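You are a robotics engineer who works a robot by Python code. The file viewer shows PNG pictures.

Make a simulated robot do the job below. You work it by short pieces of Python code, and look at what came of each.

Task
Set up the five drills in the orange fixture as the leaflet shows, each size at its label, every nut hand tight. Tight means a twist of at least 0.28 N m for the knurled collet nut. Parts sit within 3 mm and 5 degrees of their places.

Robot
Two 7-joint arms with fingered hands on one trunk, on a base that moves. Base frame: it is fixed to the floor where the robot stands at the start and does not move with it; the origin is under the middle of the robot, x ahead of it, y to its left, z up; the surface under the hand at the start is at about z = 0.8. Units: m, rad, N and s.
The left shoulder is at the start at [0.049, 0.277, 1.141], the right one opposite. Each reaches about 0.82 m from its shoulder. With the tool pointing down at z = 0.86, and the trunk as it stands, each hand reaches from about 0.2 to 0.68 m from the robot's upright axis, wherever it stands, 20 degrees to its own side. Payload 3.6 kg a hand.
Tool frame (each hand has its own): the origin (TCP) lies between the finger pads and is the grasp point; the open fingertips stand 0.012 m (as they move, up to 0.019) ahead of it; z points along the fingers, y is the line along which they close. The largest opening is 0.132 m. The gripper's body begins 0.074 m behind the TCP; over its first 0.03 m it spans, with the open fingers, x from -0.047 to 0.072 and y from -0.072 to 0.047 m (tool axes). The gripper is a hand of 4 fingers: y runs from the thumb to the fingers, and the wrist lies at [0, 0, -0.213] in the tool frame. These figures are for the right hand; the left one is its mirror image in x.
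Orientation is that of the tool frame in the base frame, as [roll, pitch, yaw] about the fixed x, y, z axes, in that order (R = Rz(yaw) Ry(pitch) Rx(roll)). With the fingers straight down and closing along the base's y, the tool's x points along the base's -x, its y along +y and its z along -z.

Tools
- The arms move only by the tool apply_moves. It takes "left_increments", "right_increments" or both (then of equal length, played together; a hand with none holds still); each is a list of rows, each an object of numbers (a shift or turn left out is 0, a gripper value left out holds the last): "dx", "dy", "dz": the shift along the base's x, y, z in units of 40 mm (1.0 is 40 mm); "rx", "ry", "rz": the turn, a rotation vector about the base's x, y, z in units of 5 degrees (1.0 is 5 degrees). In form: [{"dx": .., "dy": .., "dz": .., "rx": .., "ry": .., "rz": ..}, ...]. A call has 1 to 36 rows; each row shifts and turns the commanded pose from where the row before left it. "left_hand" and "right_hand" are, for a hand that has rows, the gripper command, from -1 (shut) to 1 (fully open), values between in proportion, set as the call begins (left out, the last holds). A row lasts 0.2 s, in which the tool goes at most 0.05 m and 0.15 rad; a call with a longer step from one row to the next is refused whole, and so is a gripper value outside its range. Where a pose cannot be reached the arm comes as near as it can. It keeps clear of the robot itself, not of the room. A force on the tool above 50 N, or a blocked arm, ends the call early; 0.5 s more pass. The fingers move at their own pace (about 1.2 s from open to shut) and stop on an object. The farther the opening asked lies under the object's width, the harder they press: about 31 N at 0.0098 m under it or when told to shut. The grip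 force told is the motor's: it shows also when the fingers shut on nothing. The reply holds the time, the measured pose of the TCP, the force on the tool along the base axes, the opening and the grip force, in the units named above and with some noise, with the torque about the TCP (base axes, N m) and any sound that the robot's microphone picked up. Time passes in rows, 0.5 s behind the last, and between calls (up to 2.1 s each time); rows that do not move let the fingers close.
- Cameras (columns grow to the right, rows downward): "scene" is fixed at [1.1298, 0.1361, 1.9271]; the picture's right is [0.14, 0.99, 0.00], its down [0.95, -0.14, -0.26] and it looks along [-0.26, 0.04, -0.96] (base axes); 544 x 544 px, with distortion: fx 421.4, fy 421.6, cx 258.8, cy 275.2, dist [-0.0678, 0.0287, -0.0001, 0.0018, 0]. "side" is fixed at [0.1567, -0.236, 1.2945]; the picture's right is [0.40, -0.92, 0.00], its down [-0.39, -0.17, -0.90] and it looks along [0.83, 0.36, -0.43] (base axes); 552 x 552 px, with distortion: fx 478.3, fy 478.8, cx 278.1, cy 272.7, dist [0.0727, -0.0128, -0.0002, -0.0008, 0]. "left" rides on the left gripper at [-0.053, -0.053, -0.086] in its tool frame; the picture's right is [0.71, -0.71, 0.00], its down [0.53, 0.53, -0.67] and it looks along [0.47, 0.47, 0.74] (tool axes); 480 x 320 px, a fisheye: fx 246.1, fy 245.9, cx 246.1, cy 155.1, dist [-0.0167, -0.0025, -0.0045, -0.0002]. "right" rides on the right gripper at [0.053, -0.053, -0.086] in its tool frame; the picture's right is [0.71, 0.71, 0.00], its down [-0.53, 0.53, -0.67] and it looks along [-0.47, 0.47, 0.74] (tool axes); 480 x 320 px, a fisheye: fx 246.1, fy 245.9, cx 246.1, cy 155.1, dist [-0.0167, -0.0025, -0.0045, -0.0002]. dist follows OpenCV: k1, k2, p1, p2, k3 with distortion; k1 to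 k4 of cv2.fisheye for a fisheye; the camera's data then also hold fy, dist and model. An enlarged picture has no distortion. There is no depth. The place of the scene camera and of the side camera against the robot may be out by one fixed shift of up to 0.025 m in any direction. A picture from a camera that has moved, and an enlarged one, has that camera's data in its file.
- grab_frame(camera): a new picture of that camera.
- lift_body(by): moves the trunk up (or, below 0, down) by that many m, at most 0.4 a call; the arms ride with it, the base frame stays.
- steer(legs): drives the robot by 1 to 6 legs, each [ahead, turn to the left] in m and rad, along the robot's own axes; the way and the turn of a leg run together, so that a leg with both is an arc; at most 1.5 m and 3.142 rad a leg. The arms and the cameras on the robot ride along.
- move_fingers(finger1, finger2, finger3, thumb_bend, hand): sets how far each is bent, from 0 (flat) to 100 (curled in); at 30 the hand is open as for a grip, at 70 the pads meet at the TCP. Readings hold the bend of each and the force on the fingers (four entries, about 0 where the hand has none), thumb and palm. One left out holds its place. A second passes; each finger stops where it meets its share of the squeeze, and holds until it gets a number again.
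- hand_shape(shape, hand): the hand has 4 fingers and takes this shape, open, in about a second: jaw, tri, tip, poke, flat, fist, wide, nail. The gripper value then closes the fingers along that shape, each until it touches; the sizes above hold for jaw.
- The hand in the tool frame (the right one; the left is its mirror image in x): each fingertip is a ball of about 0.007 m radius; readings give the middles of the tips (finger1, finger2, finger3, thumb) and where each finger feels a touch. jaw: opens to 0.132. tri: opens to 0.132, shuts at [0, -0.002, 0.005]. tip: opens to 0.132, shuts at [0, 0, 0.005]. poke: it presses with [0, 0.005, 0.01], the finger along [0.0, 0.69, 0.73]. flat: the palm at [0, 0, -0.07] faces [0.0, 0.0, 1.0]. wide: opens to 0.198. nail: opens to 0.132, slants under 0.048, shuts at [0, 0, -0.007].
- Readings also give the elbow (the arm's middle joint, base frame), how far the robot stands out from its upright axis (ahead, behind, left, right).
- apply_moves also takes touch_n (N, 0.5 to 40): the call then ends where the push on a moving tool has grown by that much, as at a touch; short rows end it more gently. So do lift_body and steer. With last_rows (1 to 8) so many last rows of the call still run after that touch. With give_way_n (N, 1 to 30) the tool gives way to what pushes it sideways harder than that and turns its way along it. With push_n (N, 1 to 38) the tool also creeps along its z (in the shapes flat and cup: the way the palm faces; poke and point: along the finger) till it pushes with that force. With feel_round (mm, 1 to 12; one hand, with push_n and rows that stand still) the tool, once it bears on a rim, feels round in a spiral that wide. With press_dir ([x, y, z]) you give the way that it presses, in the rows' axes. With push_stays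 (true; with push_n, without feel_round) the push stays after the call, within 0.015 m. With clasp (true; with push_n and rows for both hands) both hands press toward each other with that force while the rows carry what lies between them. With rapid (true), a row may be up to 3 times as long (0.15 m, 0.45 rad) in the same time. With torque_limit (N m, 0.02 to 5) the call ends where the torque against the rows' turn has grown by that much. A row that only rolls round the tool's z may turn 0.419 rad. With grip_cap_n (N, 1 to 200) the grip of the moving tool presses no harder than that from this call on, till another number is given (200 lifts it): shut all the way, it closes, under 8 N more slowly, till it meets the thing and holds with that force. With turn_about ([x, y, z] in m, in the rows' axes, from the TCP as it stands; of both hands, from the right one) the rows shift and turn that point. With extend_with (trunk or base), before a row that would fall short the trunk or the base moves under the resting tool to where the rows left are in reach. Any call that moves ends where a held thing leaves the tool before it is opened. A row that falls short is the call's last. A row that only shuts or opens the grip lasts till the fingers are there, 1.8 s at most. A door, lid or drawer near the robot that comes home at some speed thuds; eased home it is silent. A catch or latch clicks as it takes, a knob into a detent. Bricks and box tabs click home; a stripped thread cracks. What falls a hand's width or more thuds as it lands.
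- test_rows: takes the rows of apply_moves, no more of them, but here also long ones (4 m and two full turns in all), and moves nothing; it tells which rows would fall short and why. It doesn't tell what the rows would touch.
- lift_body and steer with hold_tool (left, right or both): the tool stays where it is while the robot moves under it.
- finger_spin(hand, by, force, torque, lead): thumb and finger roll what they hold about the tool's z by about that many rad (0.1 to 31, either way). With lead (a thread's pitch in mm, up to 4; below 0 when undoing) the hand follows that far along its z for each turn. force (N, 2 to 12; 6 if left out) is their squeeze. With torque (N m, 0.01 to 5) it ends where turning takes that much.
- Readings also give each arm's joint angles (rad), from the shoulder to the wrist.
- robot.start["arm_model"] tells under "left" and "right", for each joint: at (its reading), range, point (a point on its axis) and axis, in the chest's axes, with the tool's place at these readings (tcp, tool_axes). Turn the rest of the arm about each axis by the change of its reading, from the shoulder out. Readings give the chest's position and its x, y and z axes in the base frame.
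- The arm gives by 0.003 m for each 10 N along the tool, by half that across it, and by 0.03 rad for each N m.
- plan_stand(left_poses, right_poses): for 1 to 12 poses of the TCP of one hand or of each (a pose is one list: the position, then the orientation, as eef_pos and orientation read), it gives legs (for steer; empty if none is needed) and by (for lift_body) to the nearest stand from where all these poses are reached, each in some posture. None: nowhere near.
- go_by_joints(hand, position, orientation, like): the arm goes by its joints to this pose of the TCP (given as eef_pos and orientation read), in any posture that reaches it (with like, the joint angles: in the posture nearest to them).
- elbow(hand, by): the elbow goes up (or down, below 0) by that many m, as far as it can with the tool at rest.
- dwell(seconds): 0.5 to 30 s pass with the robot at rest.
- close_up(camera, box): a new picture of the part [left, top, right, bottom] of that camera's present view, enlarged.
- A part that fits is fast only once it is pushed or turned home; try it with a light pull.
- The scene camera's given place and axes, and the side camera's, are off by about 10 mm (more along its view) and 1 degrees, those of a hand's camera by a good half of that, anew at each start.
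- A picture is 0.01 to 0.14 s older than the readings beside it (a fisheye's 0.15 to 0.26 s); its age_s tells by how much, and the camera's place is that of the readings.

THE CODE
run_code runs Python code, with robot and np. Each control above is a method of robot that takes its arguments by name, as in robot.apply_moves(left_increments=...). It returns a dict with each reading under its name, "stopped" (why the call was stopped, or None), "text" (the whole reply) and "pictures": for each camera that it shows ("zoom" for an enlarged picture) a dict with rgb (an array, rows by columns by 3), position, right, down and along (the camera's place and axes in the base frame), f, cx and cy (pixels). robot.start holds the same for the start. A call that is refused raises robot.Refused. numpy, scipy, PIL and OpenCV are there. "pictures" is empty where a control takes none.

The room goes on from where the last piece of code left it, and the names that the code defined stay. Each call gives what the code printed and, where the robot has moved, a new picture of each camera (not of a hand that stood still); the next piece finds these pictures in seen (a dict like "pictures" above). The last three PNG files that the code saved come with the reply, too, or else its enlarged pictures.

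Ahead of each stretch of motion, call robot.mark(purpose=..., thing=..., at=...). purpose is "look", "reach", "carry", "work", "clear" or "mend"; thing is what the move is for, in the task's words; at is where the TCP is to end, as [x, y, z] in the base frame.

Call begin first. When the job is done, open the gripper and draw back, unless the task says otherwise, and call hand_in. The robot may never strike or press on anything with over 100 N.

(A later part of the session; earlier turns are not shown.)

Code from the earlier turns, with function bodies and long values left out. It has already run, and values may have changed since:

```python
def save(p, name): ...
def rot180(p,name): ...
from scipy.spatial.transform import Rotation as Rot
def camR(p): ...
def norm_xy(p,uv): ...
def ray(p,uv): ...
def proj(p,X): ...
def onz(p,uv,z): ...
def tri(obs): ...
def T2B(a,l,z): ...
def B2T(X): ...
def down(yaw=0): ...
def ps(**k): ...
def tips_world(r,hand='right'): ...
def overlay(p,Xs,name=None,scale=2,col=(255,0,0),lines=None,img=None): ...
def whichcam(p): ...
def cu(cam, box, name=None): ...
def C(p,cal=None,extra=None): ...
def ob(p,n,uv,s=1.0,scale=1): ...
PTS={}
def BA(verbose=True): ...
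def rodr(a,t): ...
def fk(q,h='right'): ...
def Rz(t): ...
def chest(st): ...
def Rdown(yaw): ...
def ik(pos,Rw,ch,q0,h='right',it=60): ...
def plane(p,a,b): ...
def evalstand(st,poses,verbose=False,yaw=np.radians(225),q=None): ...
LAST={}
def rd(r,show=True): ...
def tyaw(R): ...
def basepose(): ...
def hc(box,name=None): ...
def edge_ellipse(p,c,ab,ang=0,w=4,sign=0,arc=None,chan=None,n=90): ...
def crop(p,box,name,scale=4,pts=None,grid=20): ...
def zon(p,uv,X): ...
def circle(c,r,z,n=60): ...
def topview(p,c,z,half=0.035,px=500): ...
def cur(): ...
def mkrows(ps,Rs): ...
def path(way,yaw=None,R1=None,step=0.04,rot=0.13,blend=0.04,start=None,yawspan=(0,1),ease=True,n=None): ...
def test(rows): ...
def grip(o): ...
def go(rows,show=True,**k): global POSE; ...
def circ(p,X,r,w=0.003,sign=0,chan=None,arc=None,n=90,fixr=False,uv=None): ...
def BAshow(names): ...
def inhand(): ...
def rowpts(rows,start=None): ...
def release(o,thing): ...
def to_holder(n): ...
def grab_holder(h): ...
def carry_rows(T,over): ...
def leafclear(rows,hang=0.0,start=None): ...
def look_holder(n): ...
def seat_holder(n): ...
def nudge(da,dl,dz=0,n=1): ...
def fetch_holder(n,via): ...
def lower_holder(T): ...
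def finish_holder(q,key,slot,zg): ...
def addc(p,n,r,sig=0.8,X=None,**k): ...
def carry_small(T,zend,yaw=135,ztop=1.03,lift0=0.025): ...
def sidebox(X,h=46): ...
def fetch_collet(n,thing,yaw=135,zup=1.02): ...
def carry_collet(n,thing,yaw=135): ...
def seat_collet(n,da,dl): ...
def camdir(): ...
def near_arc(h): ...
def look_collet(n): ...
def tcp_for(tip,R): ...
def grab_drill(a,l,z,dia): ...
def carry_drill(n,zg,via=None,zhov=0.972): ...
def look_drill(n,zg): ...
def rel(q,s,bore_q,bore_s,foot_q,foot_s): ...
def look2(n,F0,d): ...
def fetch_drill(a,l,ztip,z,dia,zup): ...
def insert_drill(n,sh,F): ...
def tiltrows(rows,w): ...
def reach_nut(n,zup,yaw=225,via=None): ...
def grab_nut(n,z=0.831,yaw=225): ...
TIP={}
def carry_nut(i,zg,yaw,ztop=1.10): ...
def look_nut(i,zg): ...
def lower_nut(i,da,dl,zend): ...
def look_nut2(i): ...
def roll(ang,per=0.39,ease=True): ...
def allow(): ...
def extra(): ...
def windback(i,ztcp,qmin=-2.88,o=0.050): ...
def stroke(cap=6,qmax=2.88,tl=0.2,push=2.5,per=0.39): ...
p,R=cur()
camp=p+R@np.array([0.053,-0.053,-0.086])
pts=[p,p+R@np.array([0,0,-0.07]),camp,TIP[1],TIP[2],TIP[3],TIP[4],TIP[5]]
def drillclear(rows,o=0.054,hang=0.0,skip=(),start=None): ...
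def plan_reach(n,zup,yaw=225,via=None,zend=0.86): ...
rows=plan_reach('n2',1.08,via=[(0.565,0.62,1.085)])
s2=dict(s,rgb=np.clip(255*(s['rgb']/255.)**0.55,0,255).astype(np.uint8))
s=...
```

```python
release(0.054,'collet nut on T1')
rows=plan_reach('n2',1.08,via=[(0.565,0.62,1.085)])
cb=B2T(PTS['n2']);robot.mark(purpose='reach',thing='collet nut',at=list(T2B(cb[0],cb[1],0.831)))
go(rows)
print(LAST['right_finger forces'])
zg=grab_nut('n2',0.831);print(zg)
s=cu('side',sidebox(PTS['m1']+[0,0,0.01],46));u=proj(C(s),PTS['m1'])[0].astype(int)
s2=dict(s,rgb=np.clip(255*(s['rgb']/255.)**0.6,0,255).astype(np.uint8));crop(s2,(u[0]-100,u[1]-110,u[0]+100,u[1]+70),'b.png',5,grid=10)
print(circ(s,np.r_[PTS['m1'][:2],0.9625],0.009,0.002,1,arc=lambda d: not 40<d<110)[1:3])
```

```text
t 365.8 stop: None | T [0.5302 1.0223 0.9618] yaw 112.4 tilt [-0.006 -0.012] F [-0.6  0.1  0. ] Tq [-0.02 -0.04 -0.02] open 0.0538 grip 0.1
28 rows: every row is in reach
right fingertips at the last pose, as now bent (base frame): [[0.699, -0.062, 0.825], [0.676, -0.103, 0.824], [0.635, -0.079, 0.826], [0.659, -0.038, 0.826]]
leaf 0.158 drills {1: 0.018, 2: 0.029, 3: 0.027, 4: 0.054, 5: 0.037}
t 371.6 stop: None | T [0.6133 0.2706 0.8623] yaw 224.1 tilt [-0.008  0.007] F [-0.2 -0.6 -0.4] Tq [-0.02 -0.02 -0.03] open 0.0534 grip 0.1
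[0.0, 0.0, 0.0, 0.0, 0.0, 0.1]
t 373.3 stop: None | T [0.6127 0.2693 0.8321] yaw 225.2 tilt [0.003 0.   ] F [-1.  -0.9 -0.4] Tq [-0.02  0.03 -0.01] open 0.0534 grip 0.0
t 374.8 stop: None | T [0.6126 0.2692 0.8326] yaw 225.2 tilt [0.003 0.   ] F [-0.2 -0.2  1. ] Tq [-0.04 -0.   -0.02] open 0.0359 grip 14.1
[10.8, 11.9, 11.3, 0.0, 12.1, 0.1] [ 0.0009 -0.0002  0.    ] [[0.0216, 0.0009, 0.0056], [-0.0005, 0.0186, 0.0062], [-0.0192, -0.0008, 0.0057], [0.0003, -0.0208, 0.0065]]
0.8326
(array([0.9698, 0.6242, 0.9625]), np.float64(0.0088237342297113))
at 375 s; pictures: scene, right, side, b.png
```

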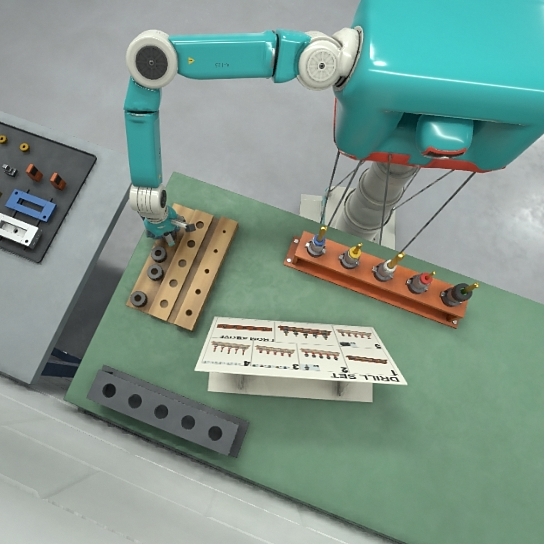

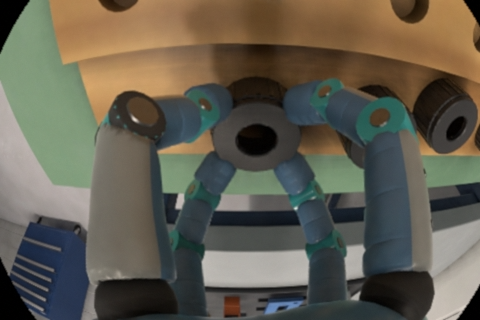

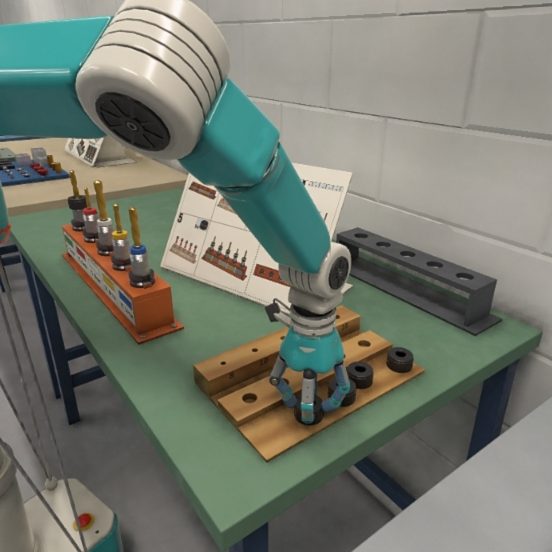

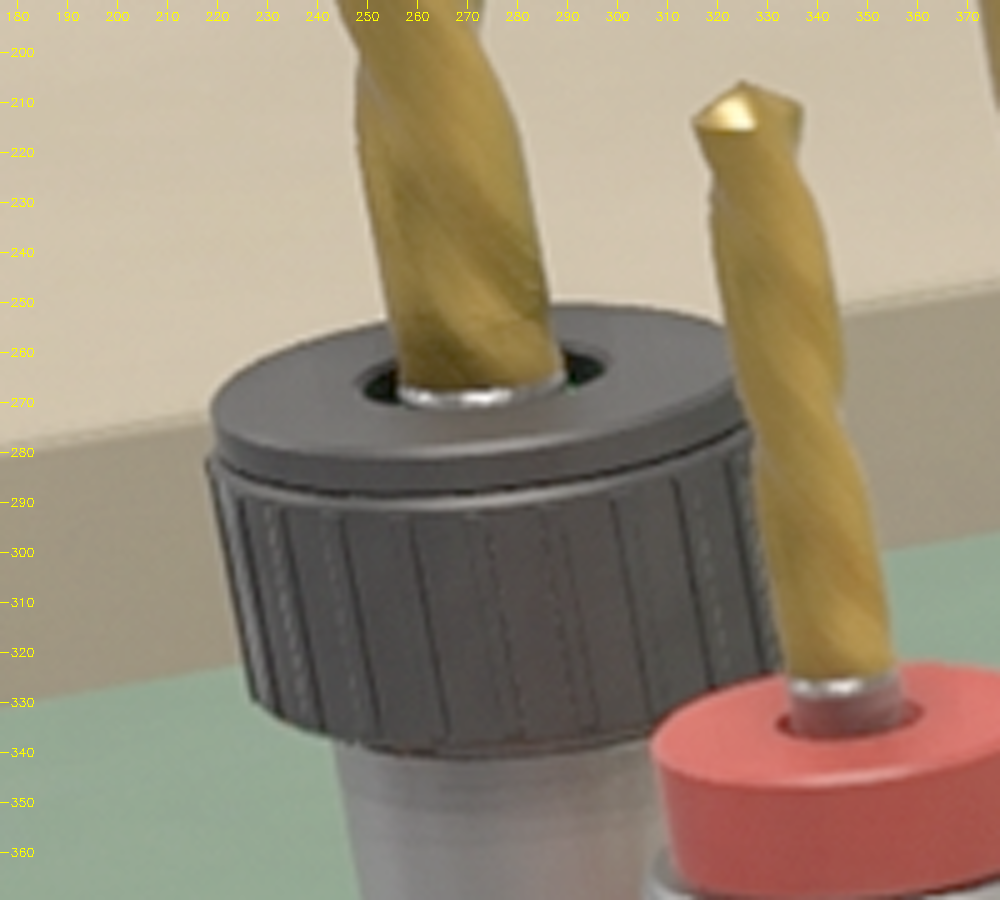

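```python
rows=carry_nut(2,zg,315);print(drillclear(rows,0.04,zg-0.8075))
T=B2T(TIP[2]);robot.mark(purpose='carry',thing='collet nut',at=list(T2B(T[0],T[1],0.970)))
go(rows)
q,s=look_nut(2,zg)
```

```text
29 rows: every row is in reach
right fingertips at the last pose, as now bent (base frame): [[0.92, 0.565, 0.948], [0.949, 0.548, 0.947], [0.933, 0.52, 0.947], [0.903, 0.536, 0.947]]
{1: 0.055, 2: -0.003, 3: 0.031, 4: 0.059, 5: 0.051}
t 380.5 stop: None | T [0.535  0.9296 1.0368] yaw 315.1 tilt [0. 0.] F [ 0.1  0.5 -0.8] Tq [-0.02  0.01  0.01] open 0.0358 grip 14.4
nut by fingers [0.5338 0.9302 1.0368] tip [0.5314 0.9307 1.0071] [1.59, 0.316, -1.258, 1.607, -1.559, 1.581, -2.059]
nut hole [0.533  0.9291 1.0354] 0.008907647959751235 62
at 380 s; pictures: scene, right, side, a.png, b.png
```

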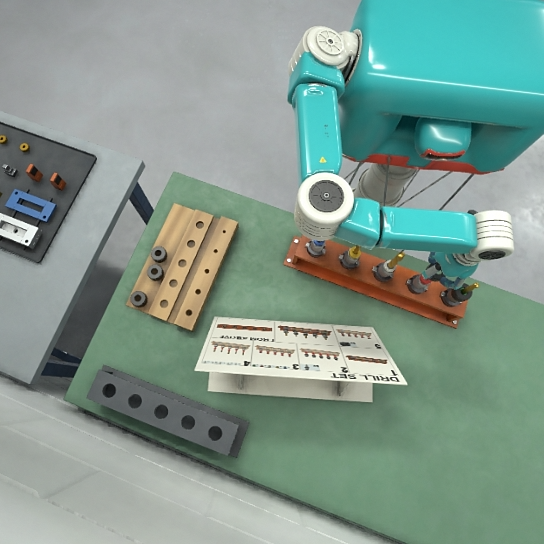

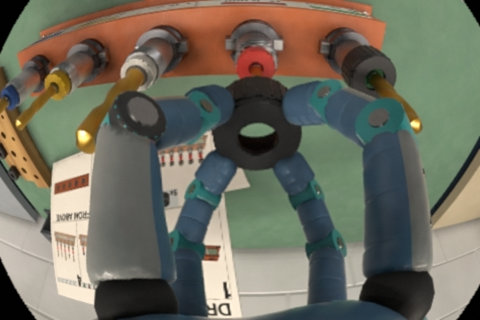

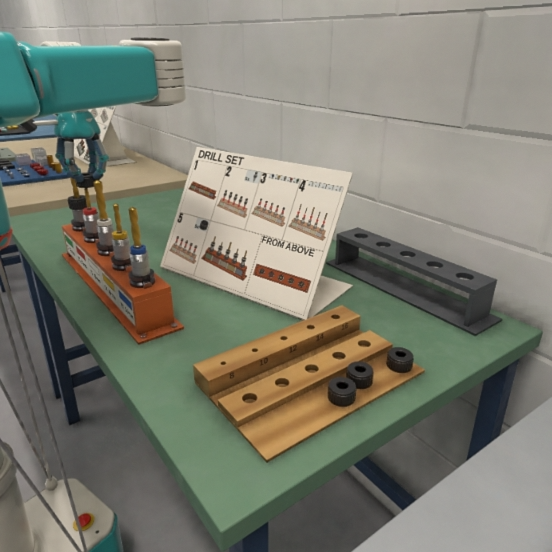

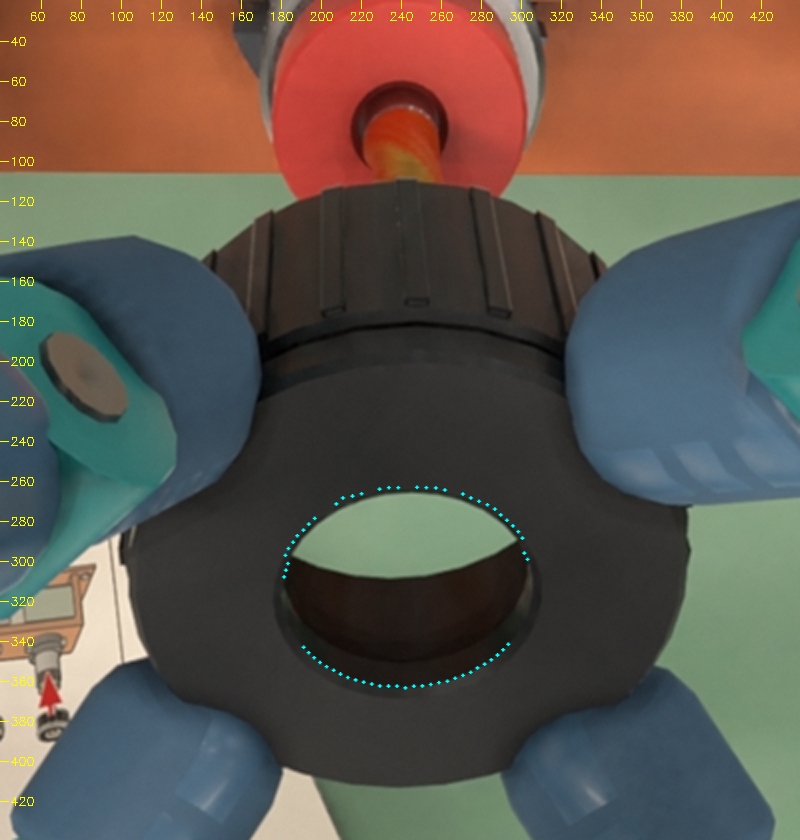

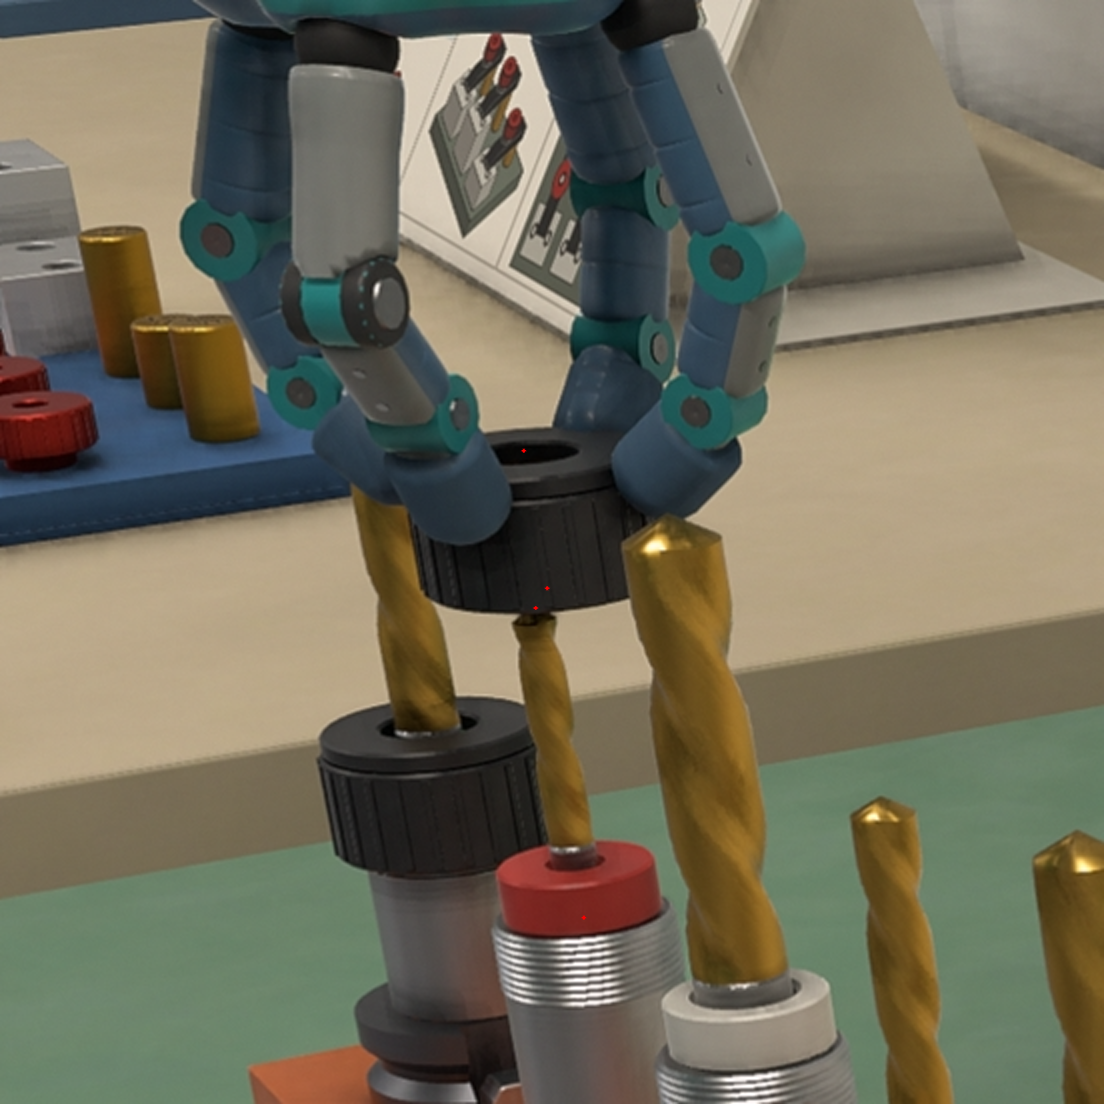

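```python
lower_nut(2,-0.0027,0.002,0.977)
q,s=look_nut2(2)
```

```text
t 383.6 stop: None | T [0.5333 0.9355 0.9775] yaw 315.1 tilt [0. 0.] F [-0.4 -0.3 -2. ] Tq [-0.02  0.03  0.01] open 0.0358 grip 13.9
nut by fingers [0.5318 0.9357 0.9775] mouth [0.5308 0.9319 0.9485]
at 384 s; pictures: scene, right, side, a.png, b.png
```

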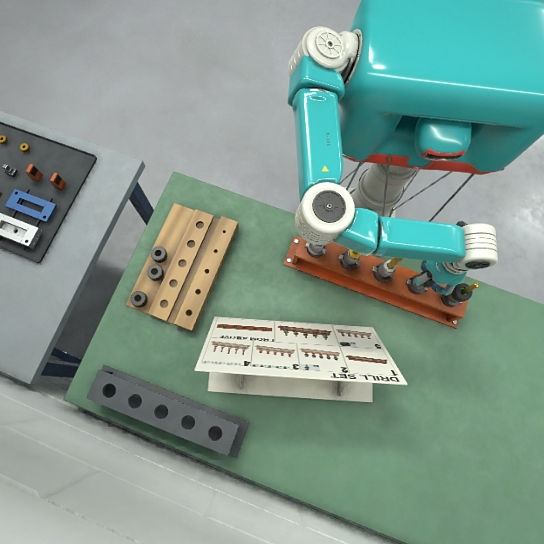

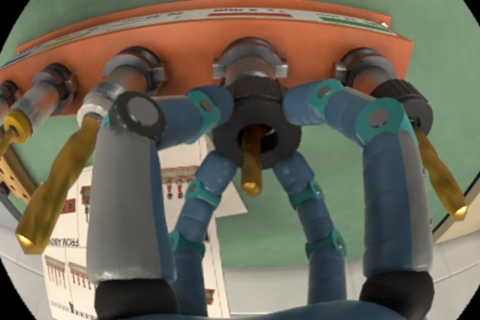

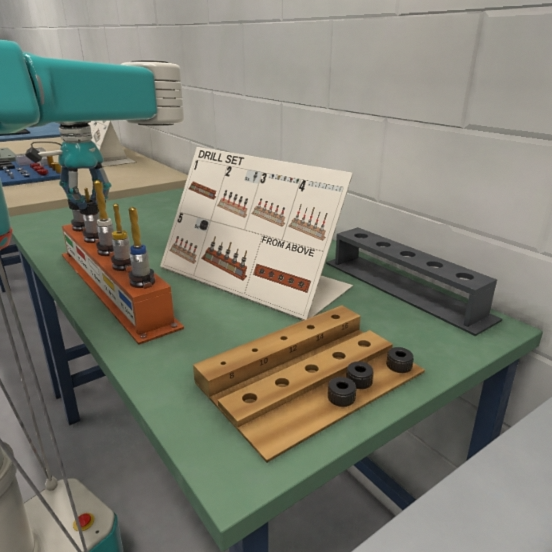

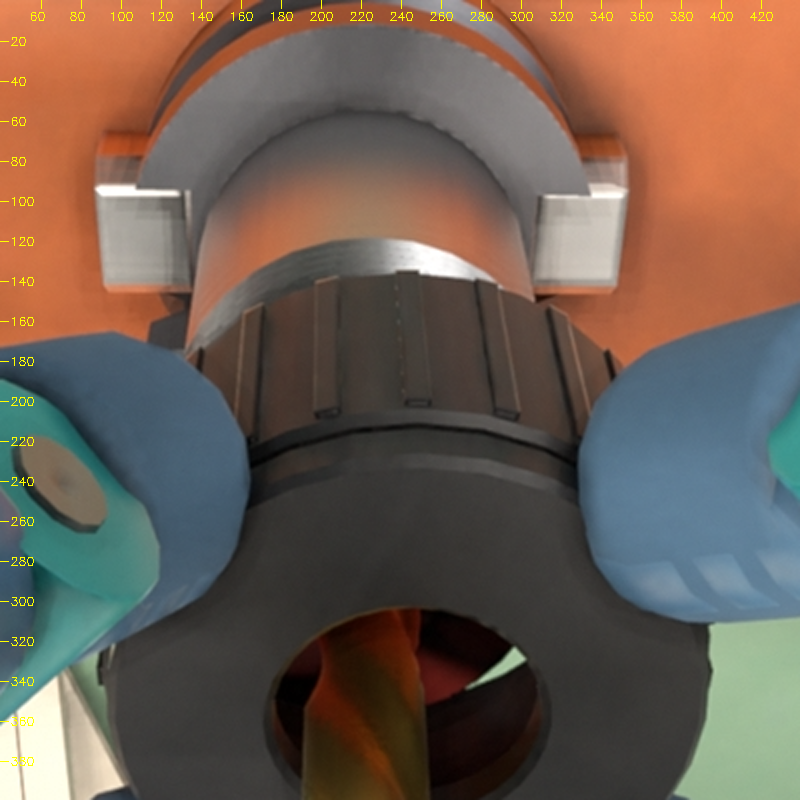

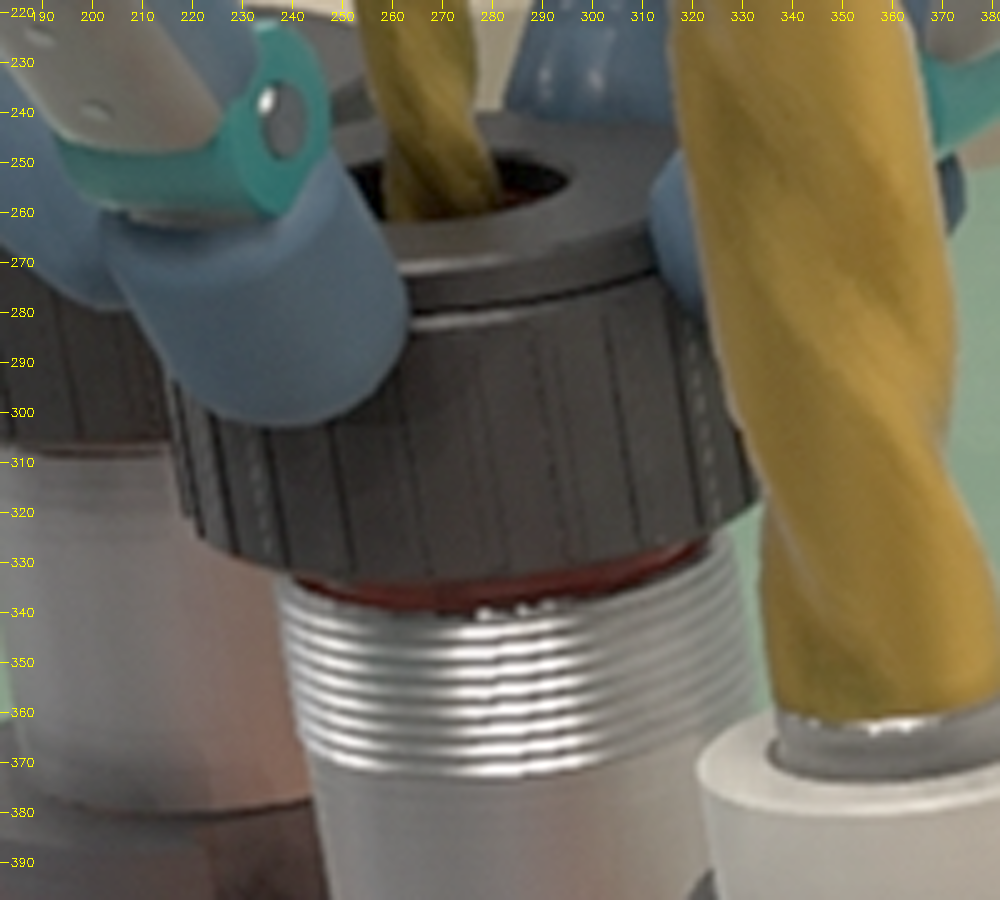

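```python
go(nudge(0.0002,-0.0028,-0.002,2),touch_n=3)
q,s=look_nut2(2)
```

```text
t 384.6 stop: None | T [0.5326 0.9312 0.9744] yaw 315.1 tilt [0.002 0.002] F [ 0.4 -0.7 -1.4] Tq [-0.03  0.03  0.  ] open 0.0358 grip 14.1
nut by fingers [0.5311 0.9315 0.9744] mouth [0.5308 0.9319 0.9485]
at 385 s; pictures: scene, right, side, a.png, b.png
```

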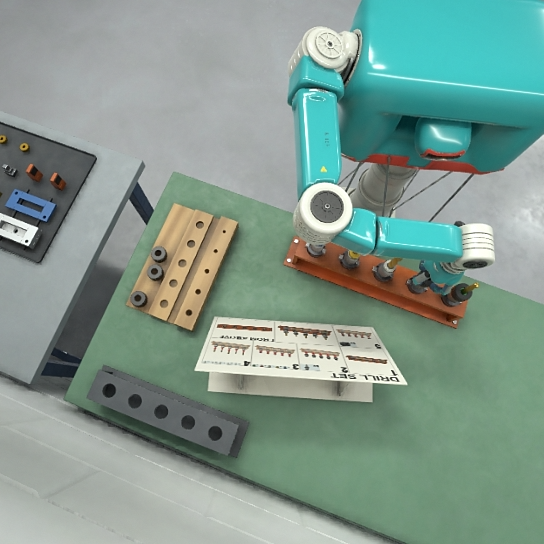

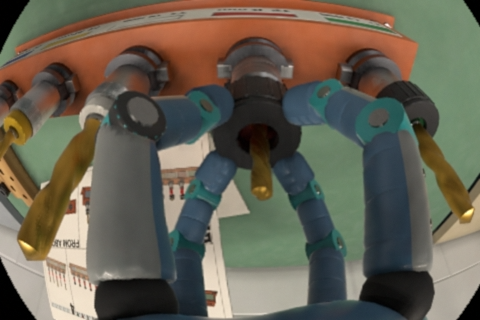

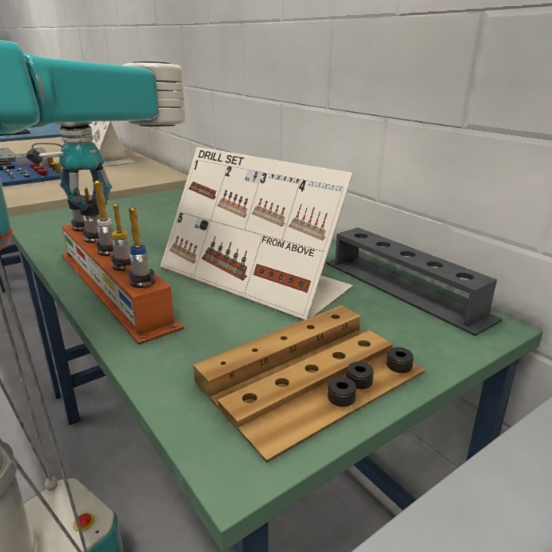

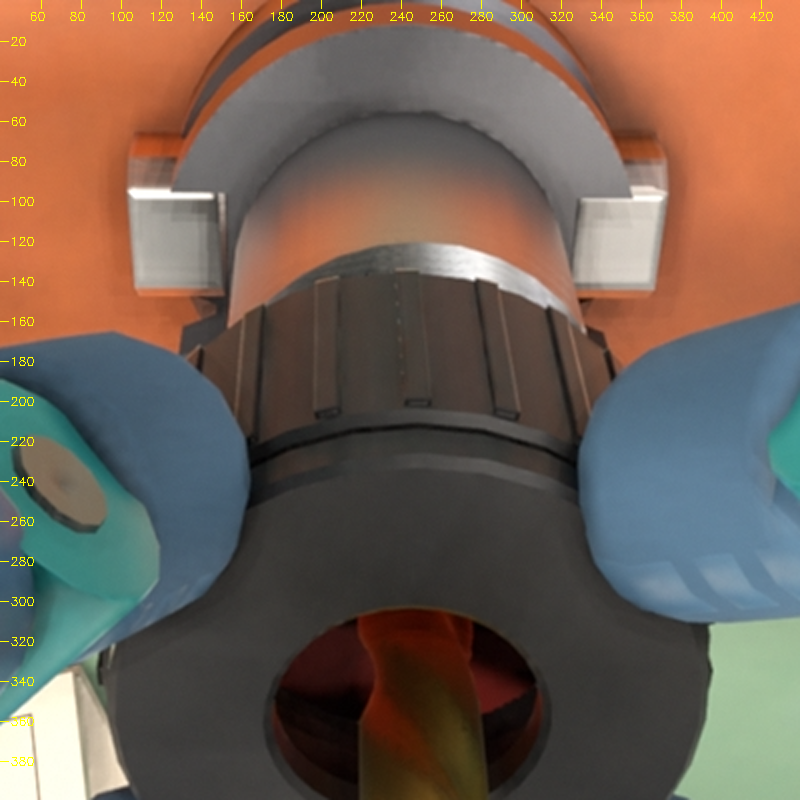

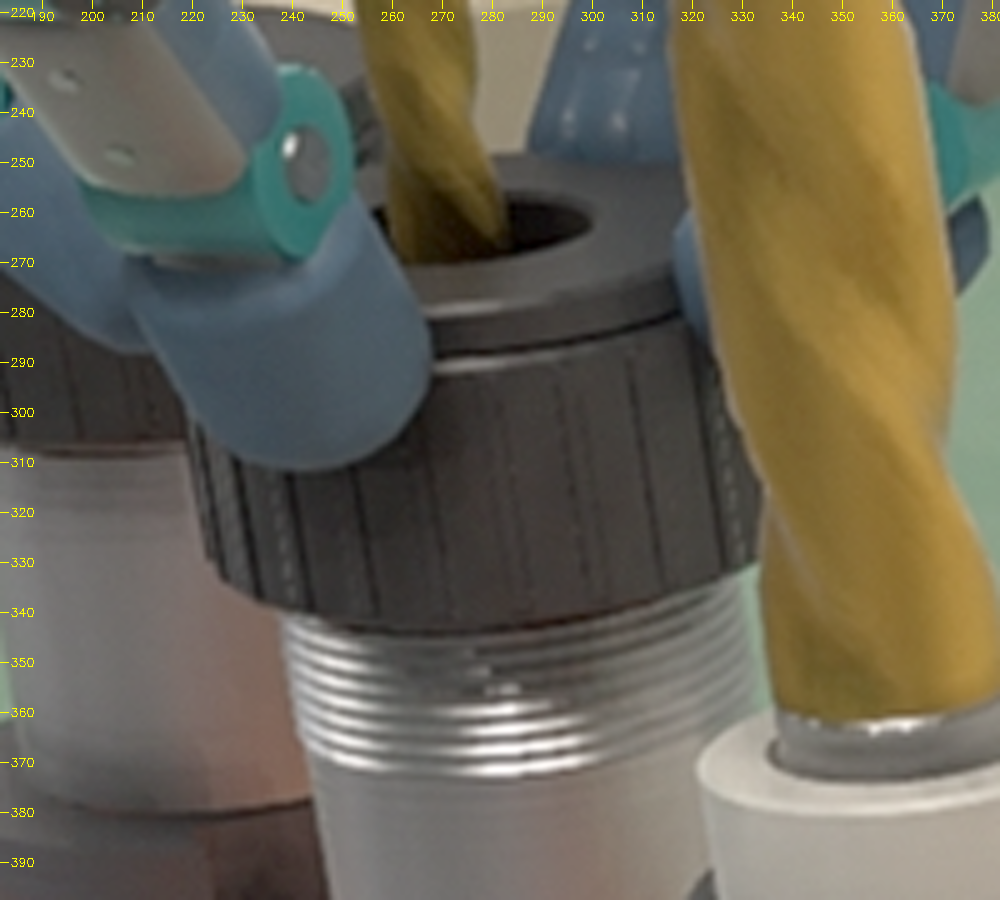

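```python
go(nudge(0,0.0003,-0.008,6),touch_n=3.5)
print(LAST['right_finger forces'],LAST['right_fingertips'])
q,s=look_nut2(2)
```

```text
t 386.2 stop: stopped in row 6 (right hand): the force on the tool changed by as much as was asked; the commanded pose now lies on the row's line, as far along as the tool got | T [0.5321 0.9314 0.9705] yaw 315.0 tilt [0.002 0.002] F [-0.3  2.7  0. ] Tq [ 0.03 -0.07  0.01] open 0.0357 grip 13.8
[13.2, 14.5, 11.6, 0.0, 12.7, 0.0] [[0.0244, -0.0003, 0.0046], [0.0002, 0.0218, 0.0051], [-0.0219, -0.0007, 0.0051], [0.0003, -0.0236, 0.0039]]
nut by fingers [0.5306 0.9316 0.9705] mouth [0.5308 0.9319 0.9485]
at 386 s; pictures: scene, right, side, a.png, b.png
```

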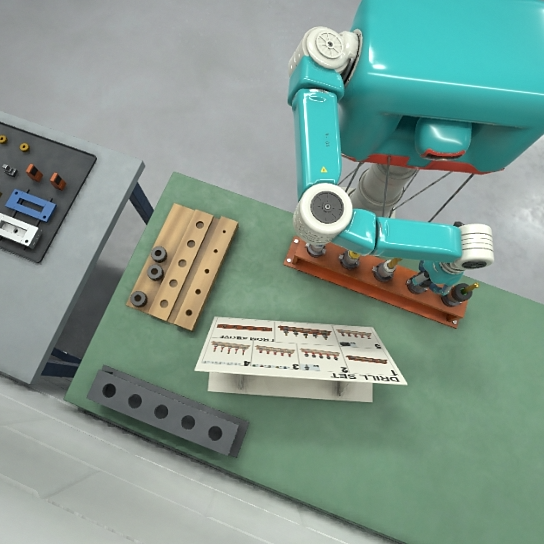

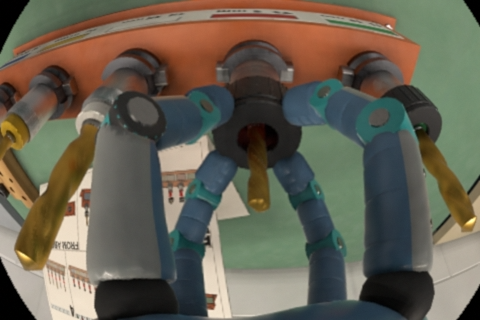

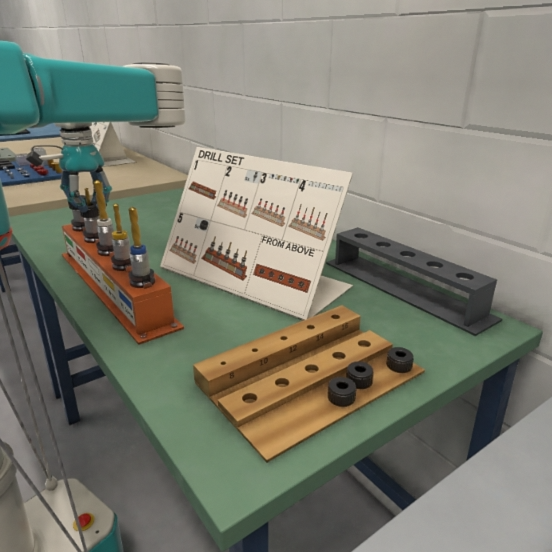

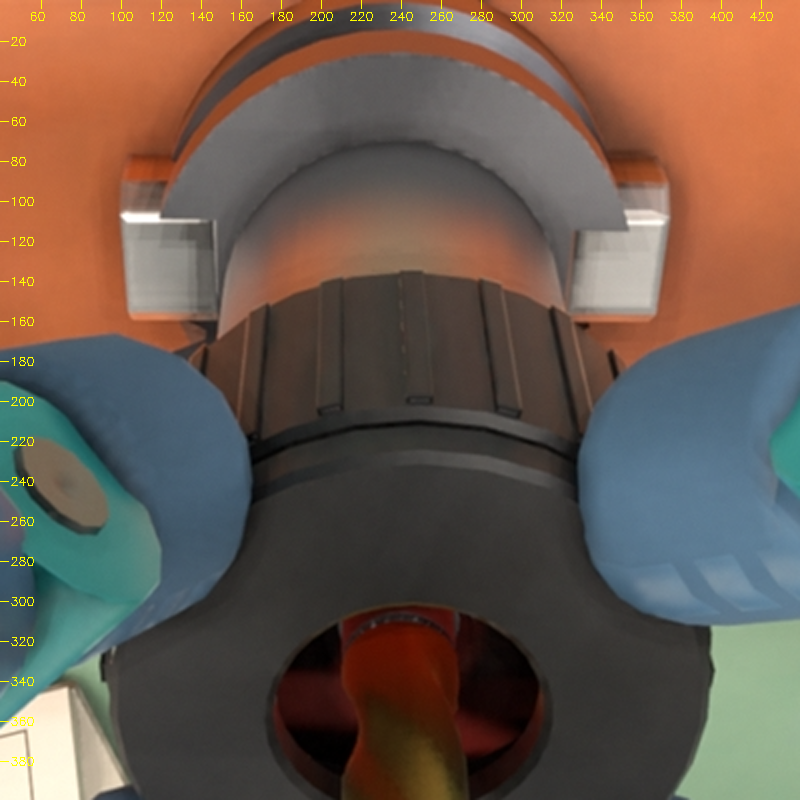

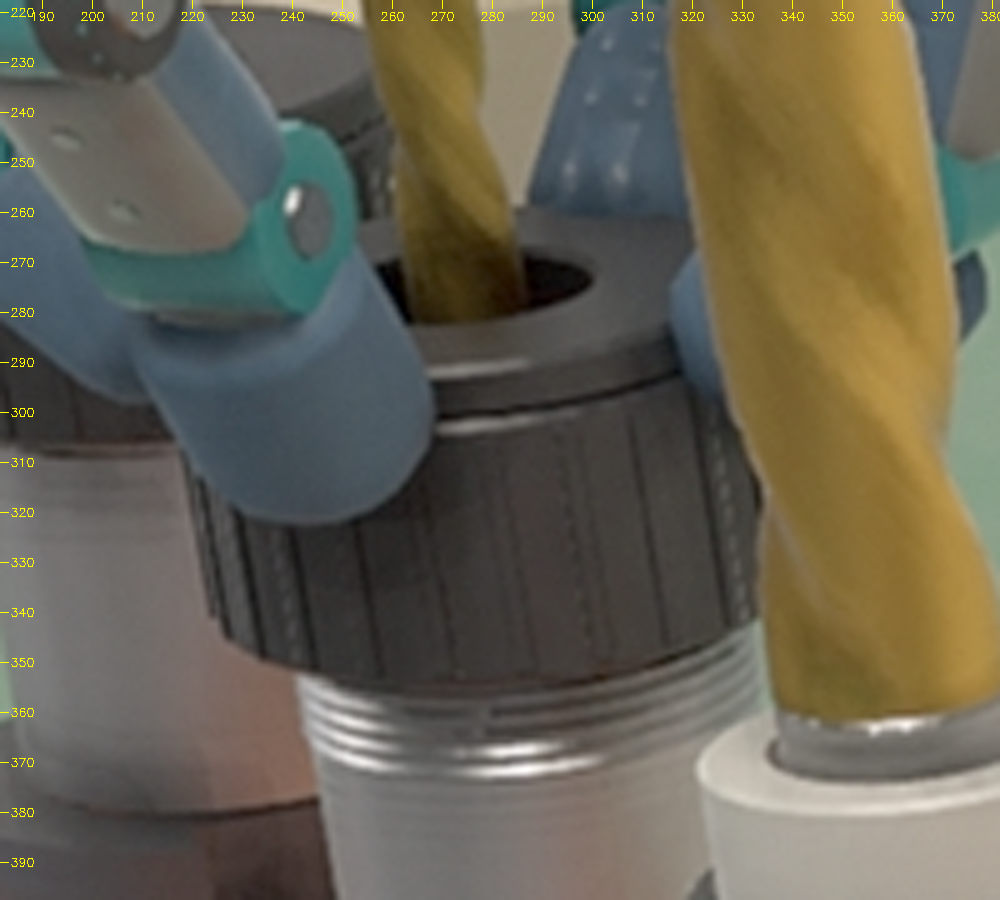

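```python
robot.mark(purpose='work',thing='collet nut on T2',at=list(T2B(0.531,0.932,0.963)))
q0=LAST['right_joint angles'][6]
go(roll(2.88-q0),push_n=5,torque_limit=0.25);extra()
turns=(LAST['right_joint angles'][6]-q0)/2/np.pi;top=0.969-0.0015*turns;print(turns,top)
q,s=look_nut2(2)
```

```text
t 389.6 stop: None | T [0.5325 0.9316 0.9687] yaw 32.4 tilt [0.003 0.008] F [0.4 4.7 3.1] Tq [ 0.11 -0.03  0.05] open 0.0363 grip 14.4
     | q7 2.843 fing [11.7, 15.7, 12.4, 0.0, 11.5, 0.0]
0.7797000662071952 0.9678304499006892
nut by fingers [0.5319 0.9302 0.9687] mouth [0.5308 0.9319 0.9485]
at 390 s; pictures: scene, right, side, a.png, b.png
```

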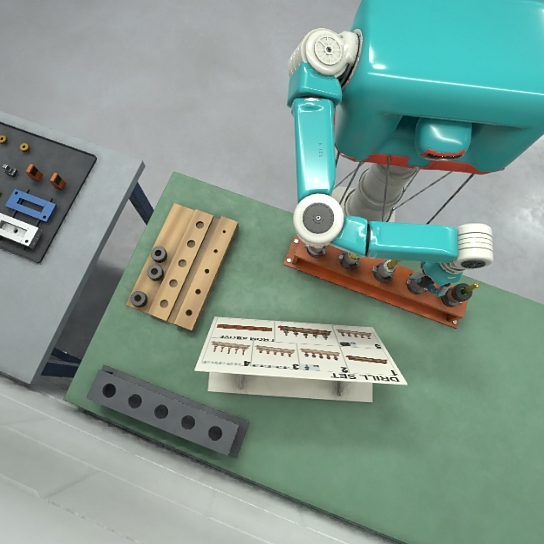

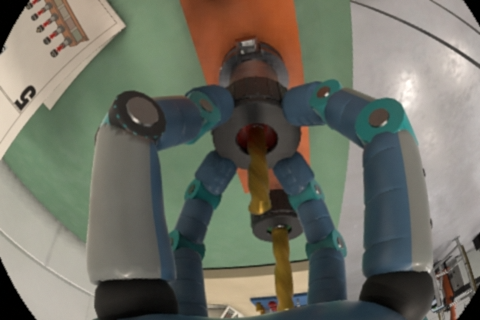

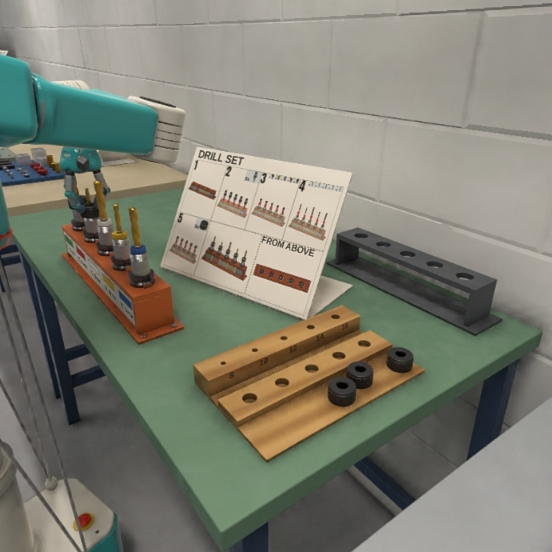

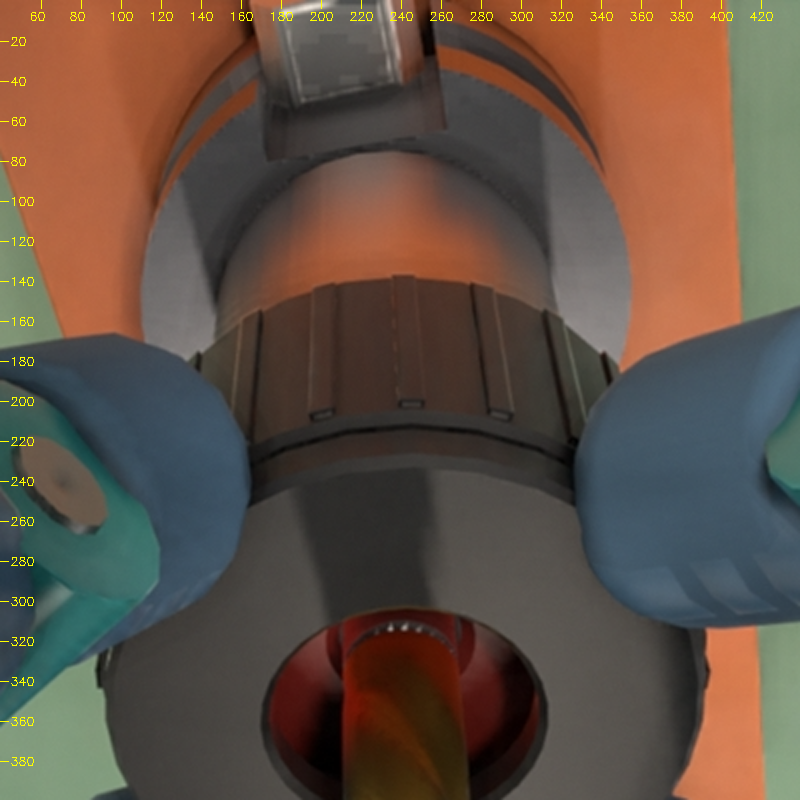

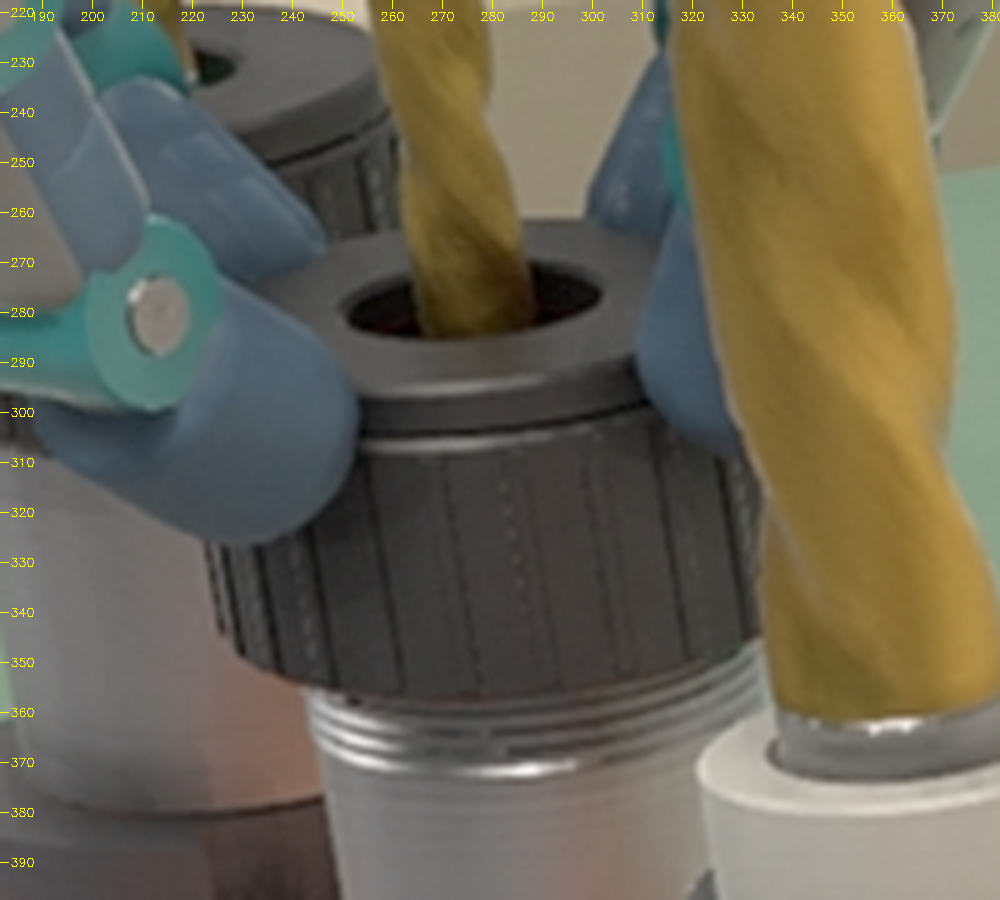

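```python
windback(2,top+0.0045)
print(cur()[0][2]-top)
t=stroke();turns+=t;top-=0.0015*t;print(turns,top,LAST['right_fingertips'],LAST['right_touch'])
q,s=look_nut2(2)
```

```text
t 395.4 stop: None | T [0.533  0.9302 0.9694] yaw 0.3 tilt [-0.001  0.001] F [-0.5 -0.1 -0.2] Tq [-0.03  0.01 -0.04] open 0.0507 grip 0.1
0.0015695500993108125
   grip [5.5, 4.6, 3.6, 0.1, 3.7, 0.0] [0.0011 0.0023 0.    ] 0.0326
t 400.4 stop: None | T [0.5335 0.9324 0.9682] yaw 32.3 tilt [-0.003  0.01 ] F [-0.2  1.3  1.1] Tq [0.   0.04 0.03] open 0.0332 grip 6.1
     | q7 2.859 fing [7.1, 6.3, 5.3, 0.0, 5.0, 0.1]
1.6872015517171826 0.9664691976724242 [[0.0237, 0.0001, 0.006], [0.0003, 0.0248, 0.0052], [-0.0251, -0.0001, 0.0053], [-0.0002, -0.021, 0.0057]] [[0.0198, 0.0003, 0.0062], [0.0008, 0.0209, 0.0065], [-0.0192, 0.0007, 0.0057], [-0.0001, -0.0173, 0.0059]]
nut by fingers [0.533  0.9344 0.9682] mouth [0.5308 0.9319 0.9485]
at 400 s; pictures: scene, right, side, a.png, b.png
```

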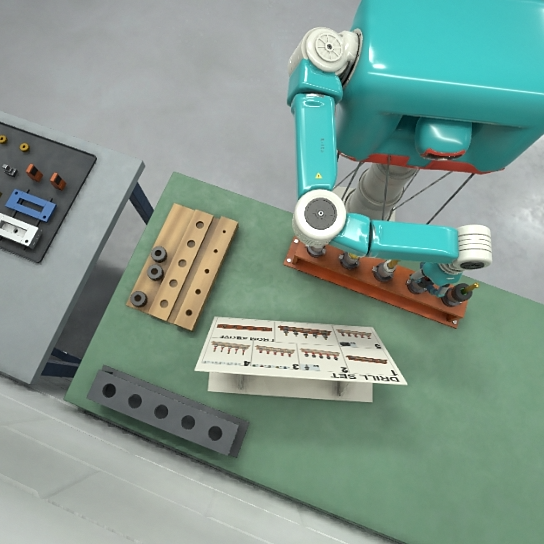

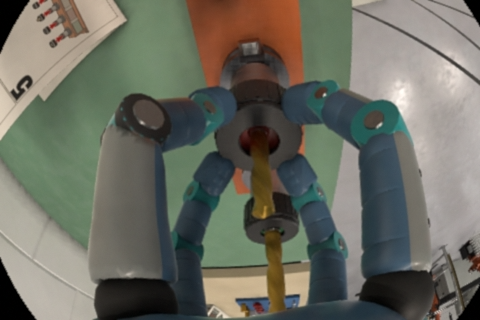

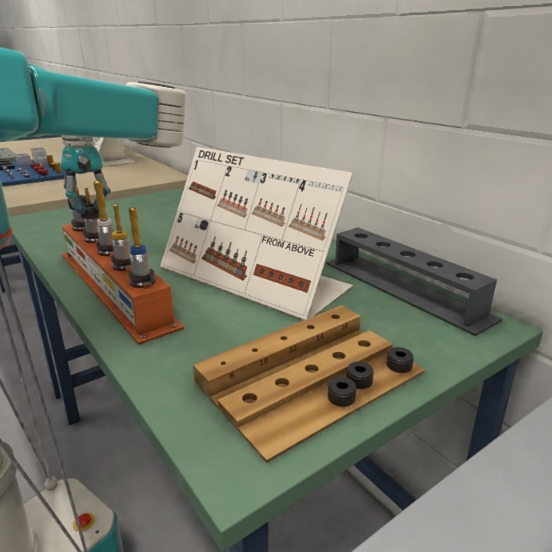

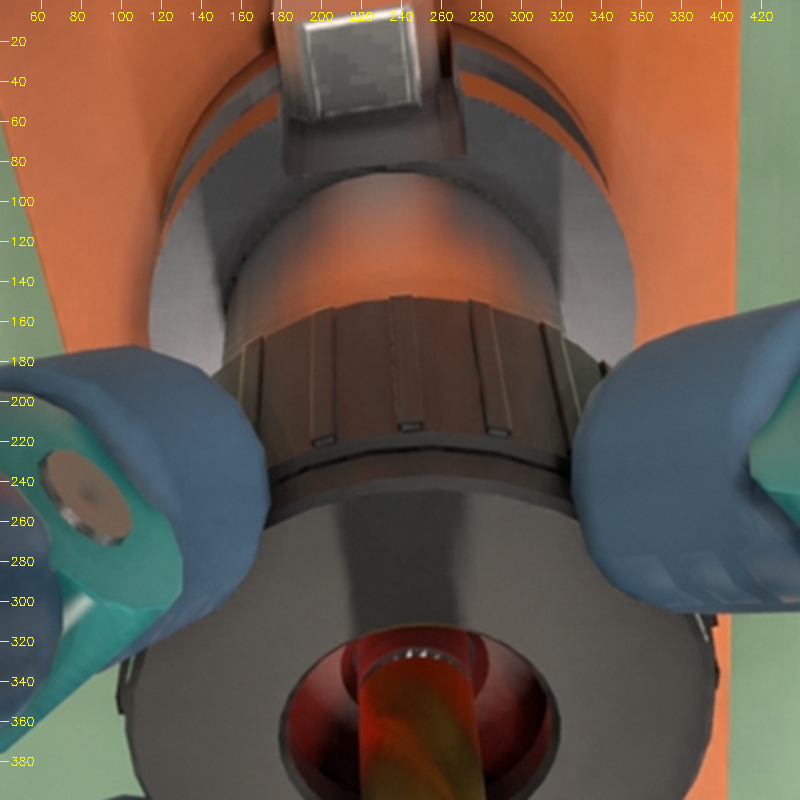

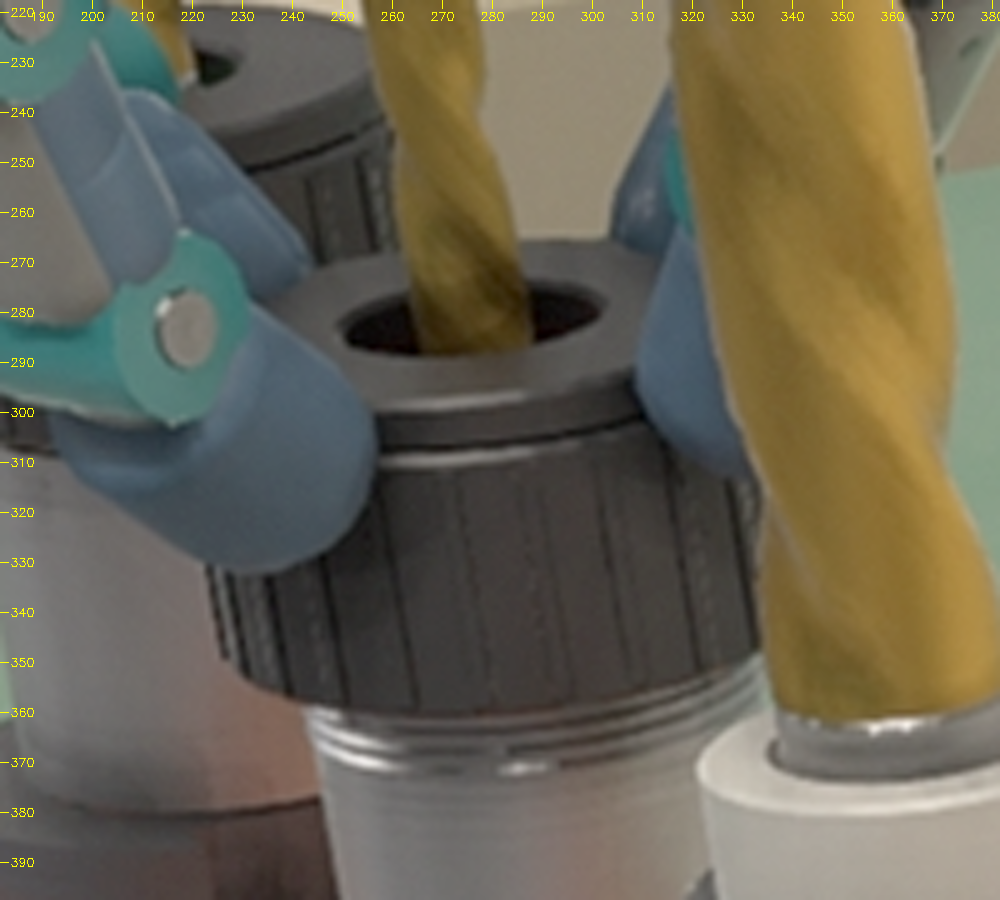

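```python
windback(2,top+0.0075)
print(cur()[0][2]-top)
t=stroke();turns+=t;top-=0.0015*t;print(turns,top,cur()[0][2]-top,LAST['right_fingertips'],LAST['right_touch'])
q,s=look_nut2(2)
```

```text
t 404.9 stop: None | T [0.5304 0.9319 0.9739] yaw 1.1 tilt [0.002 0.007] F [-0.  -0.4 -0.6] Tq [-0.01  0.03  0.01] open 0.0498 grip 0.0
0.007430802327575758
   grip [3.5, 4.4, 6.4, 0.0, 3.0, 0.0] [0.0003 0.0017 0.    ] 0.0303
t 410.5 stop: None | T [0.5317 0.9313 0.9745] yaw 32.5 tilt [0.002 0.003] F [ 0.9 -0.1  2.7] Tq [0.04 0.07 0.05] open 0.0293 grip 6.0
     | q7 2.871 fing [5.5, 5.0, 5.0, 0.0, 3.1, 0.1]
2.597408671259732 0.9651038869931104 0.009396113006889584 [[0.021, 0.0002, 0.0044], [0.0001, 0.0212, 0.0048], [-0.0209, -0.0002, 0.0052], [0.0002, -0.018, 0.0035]] [[0.0193, 0.0028, 0.0113], [-0.0038, 0.0198, 0.0119], [-0.0201, -0.0033, 0.0117], [0.0032, -0.019, 0.0111]]
nut by fingers [0.5308 0.9326 0.9745] mouth [0.5308 0.9319 0.9485]
at 411 s; pictures: scene, right, side, a.png, b.png
```

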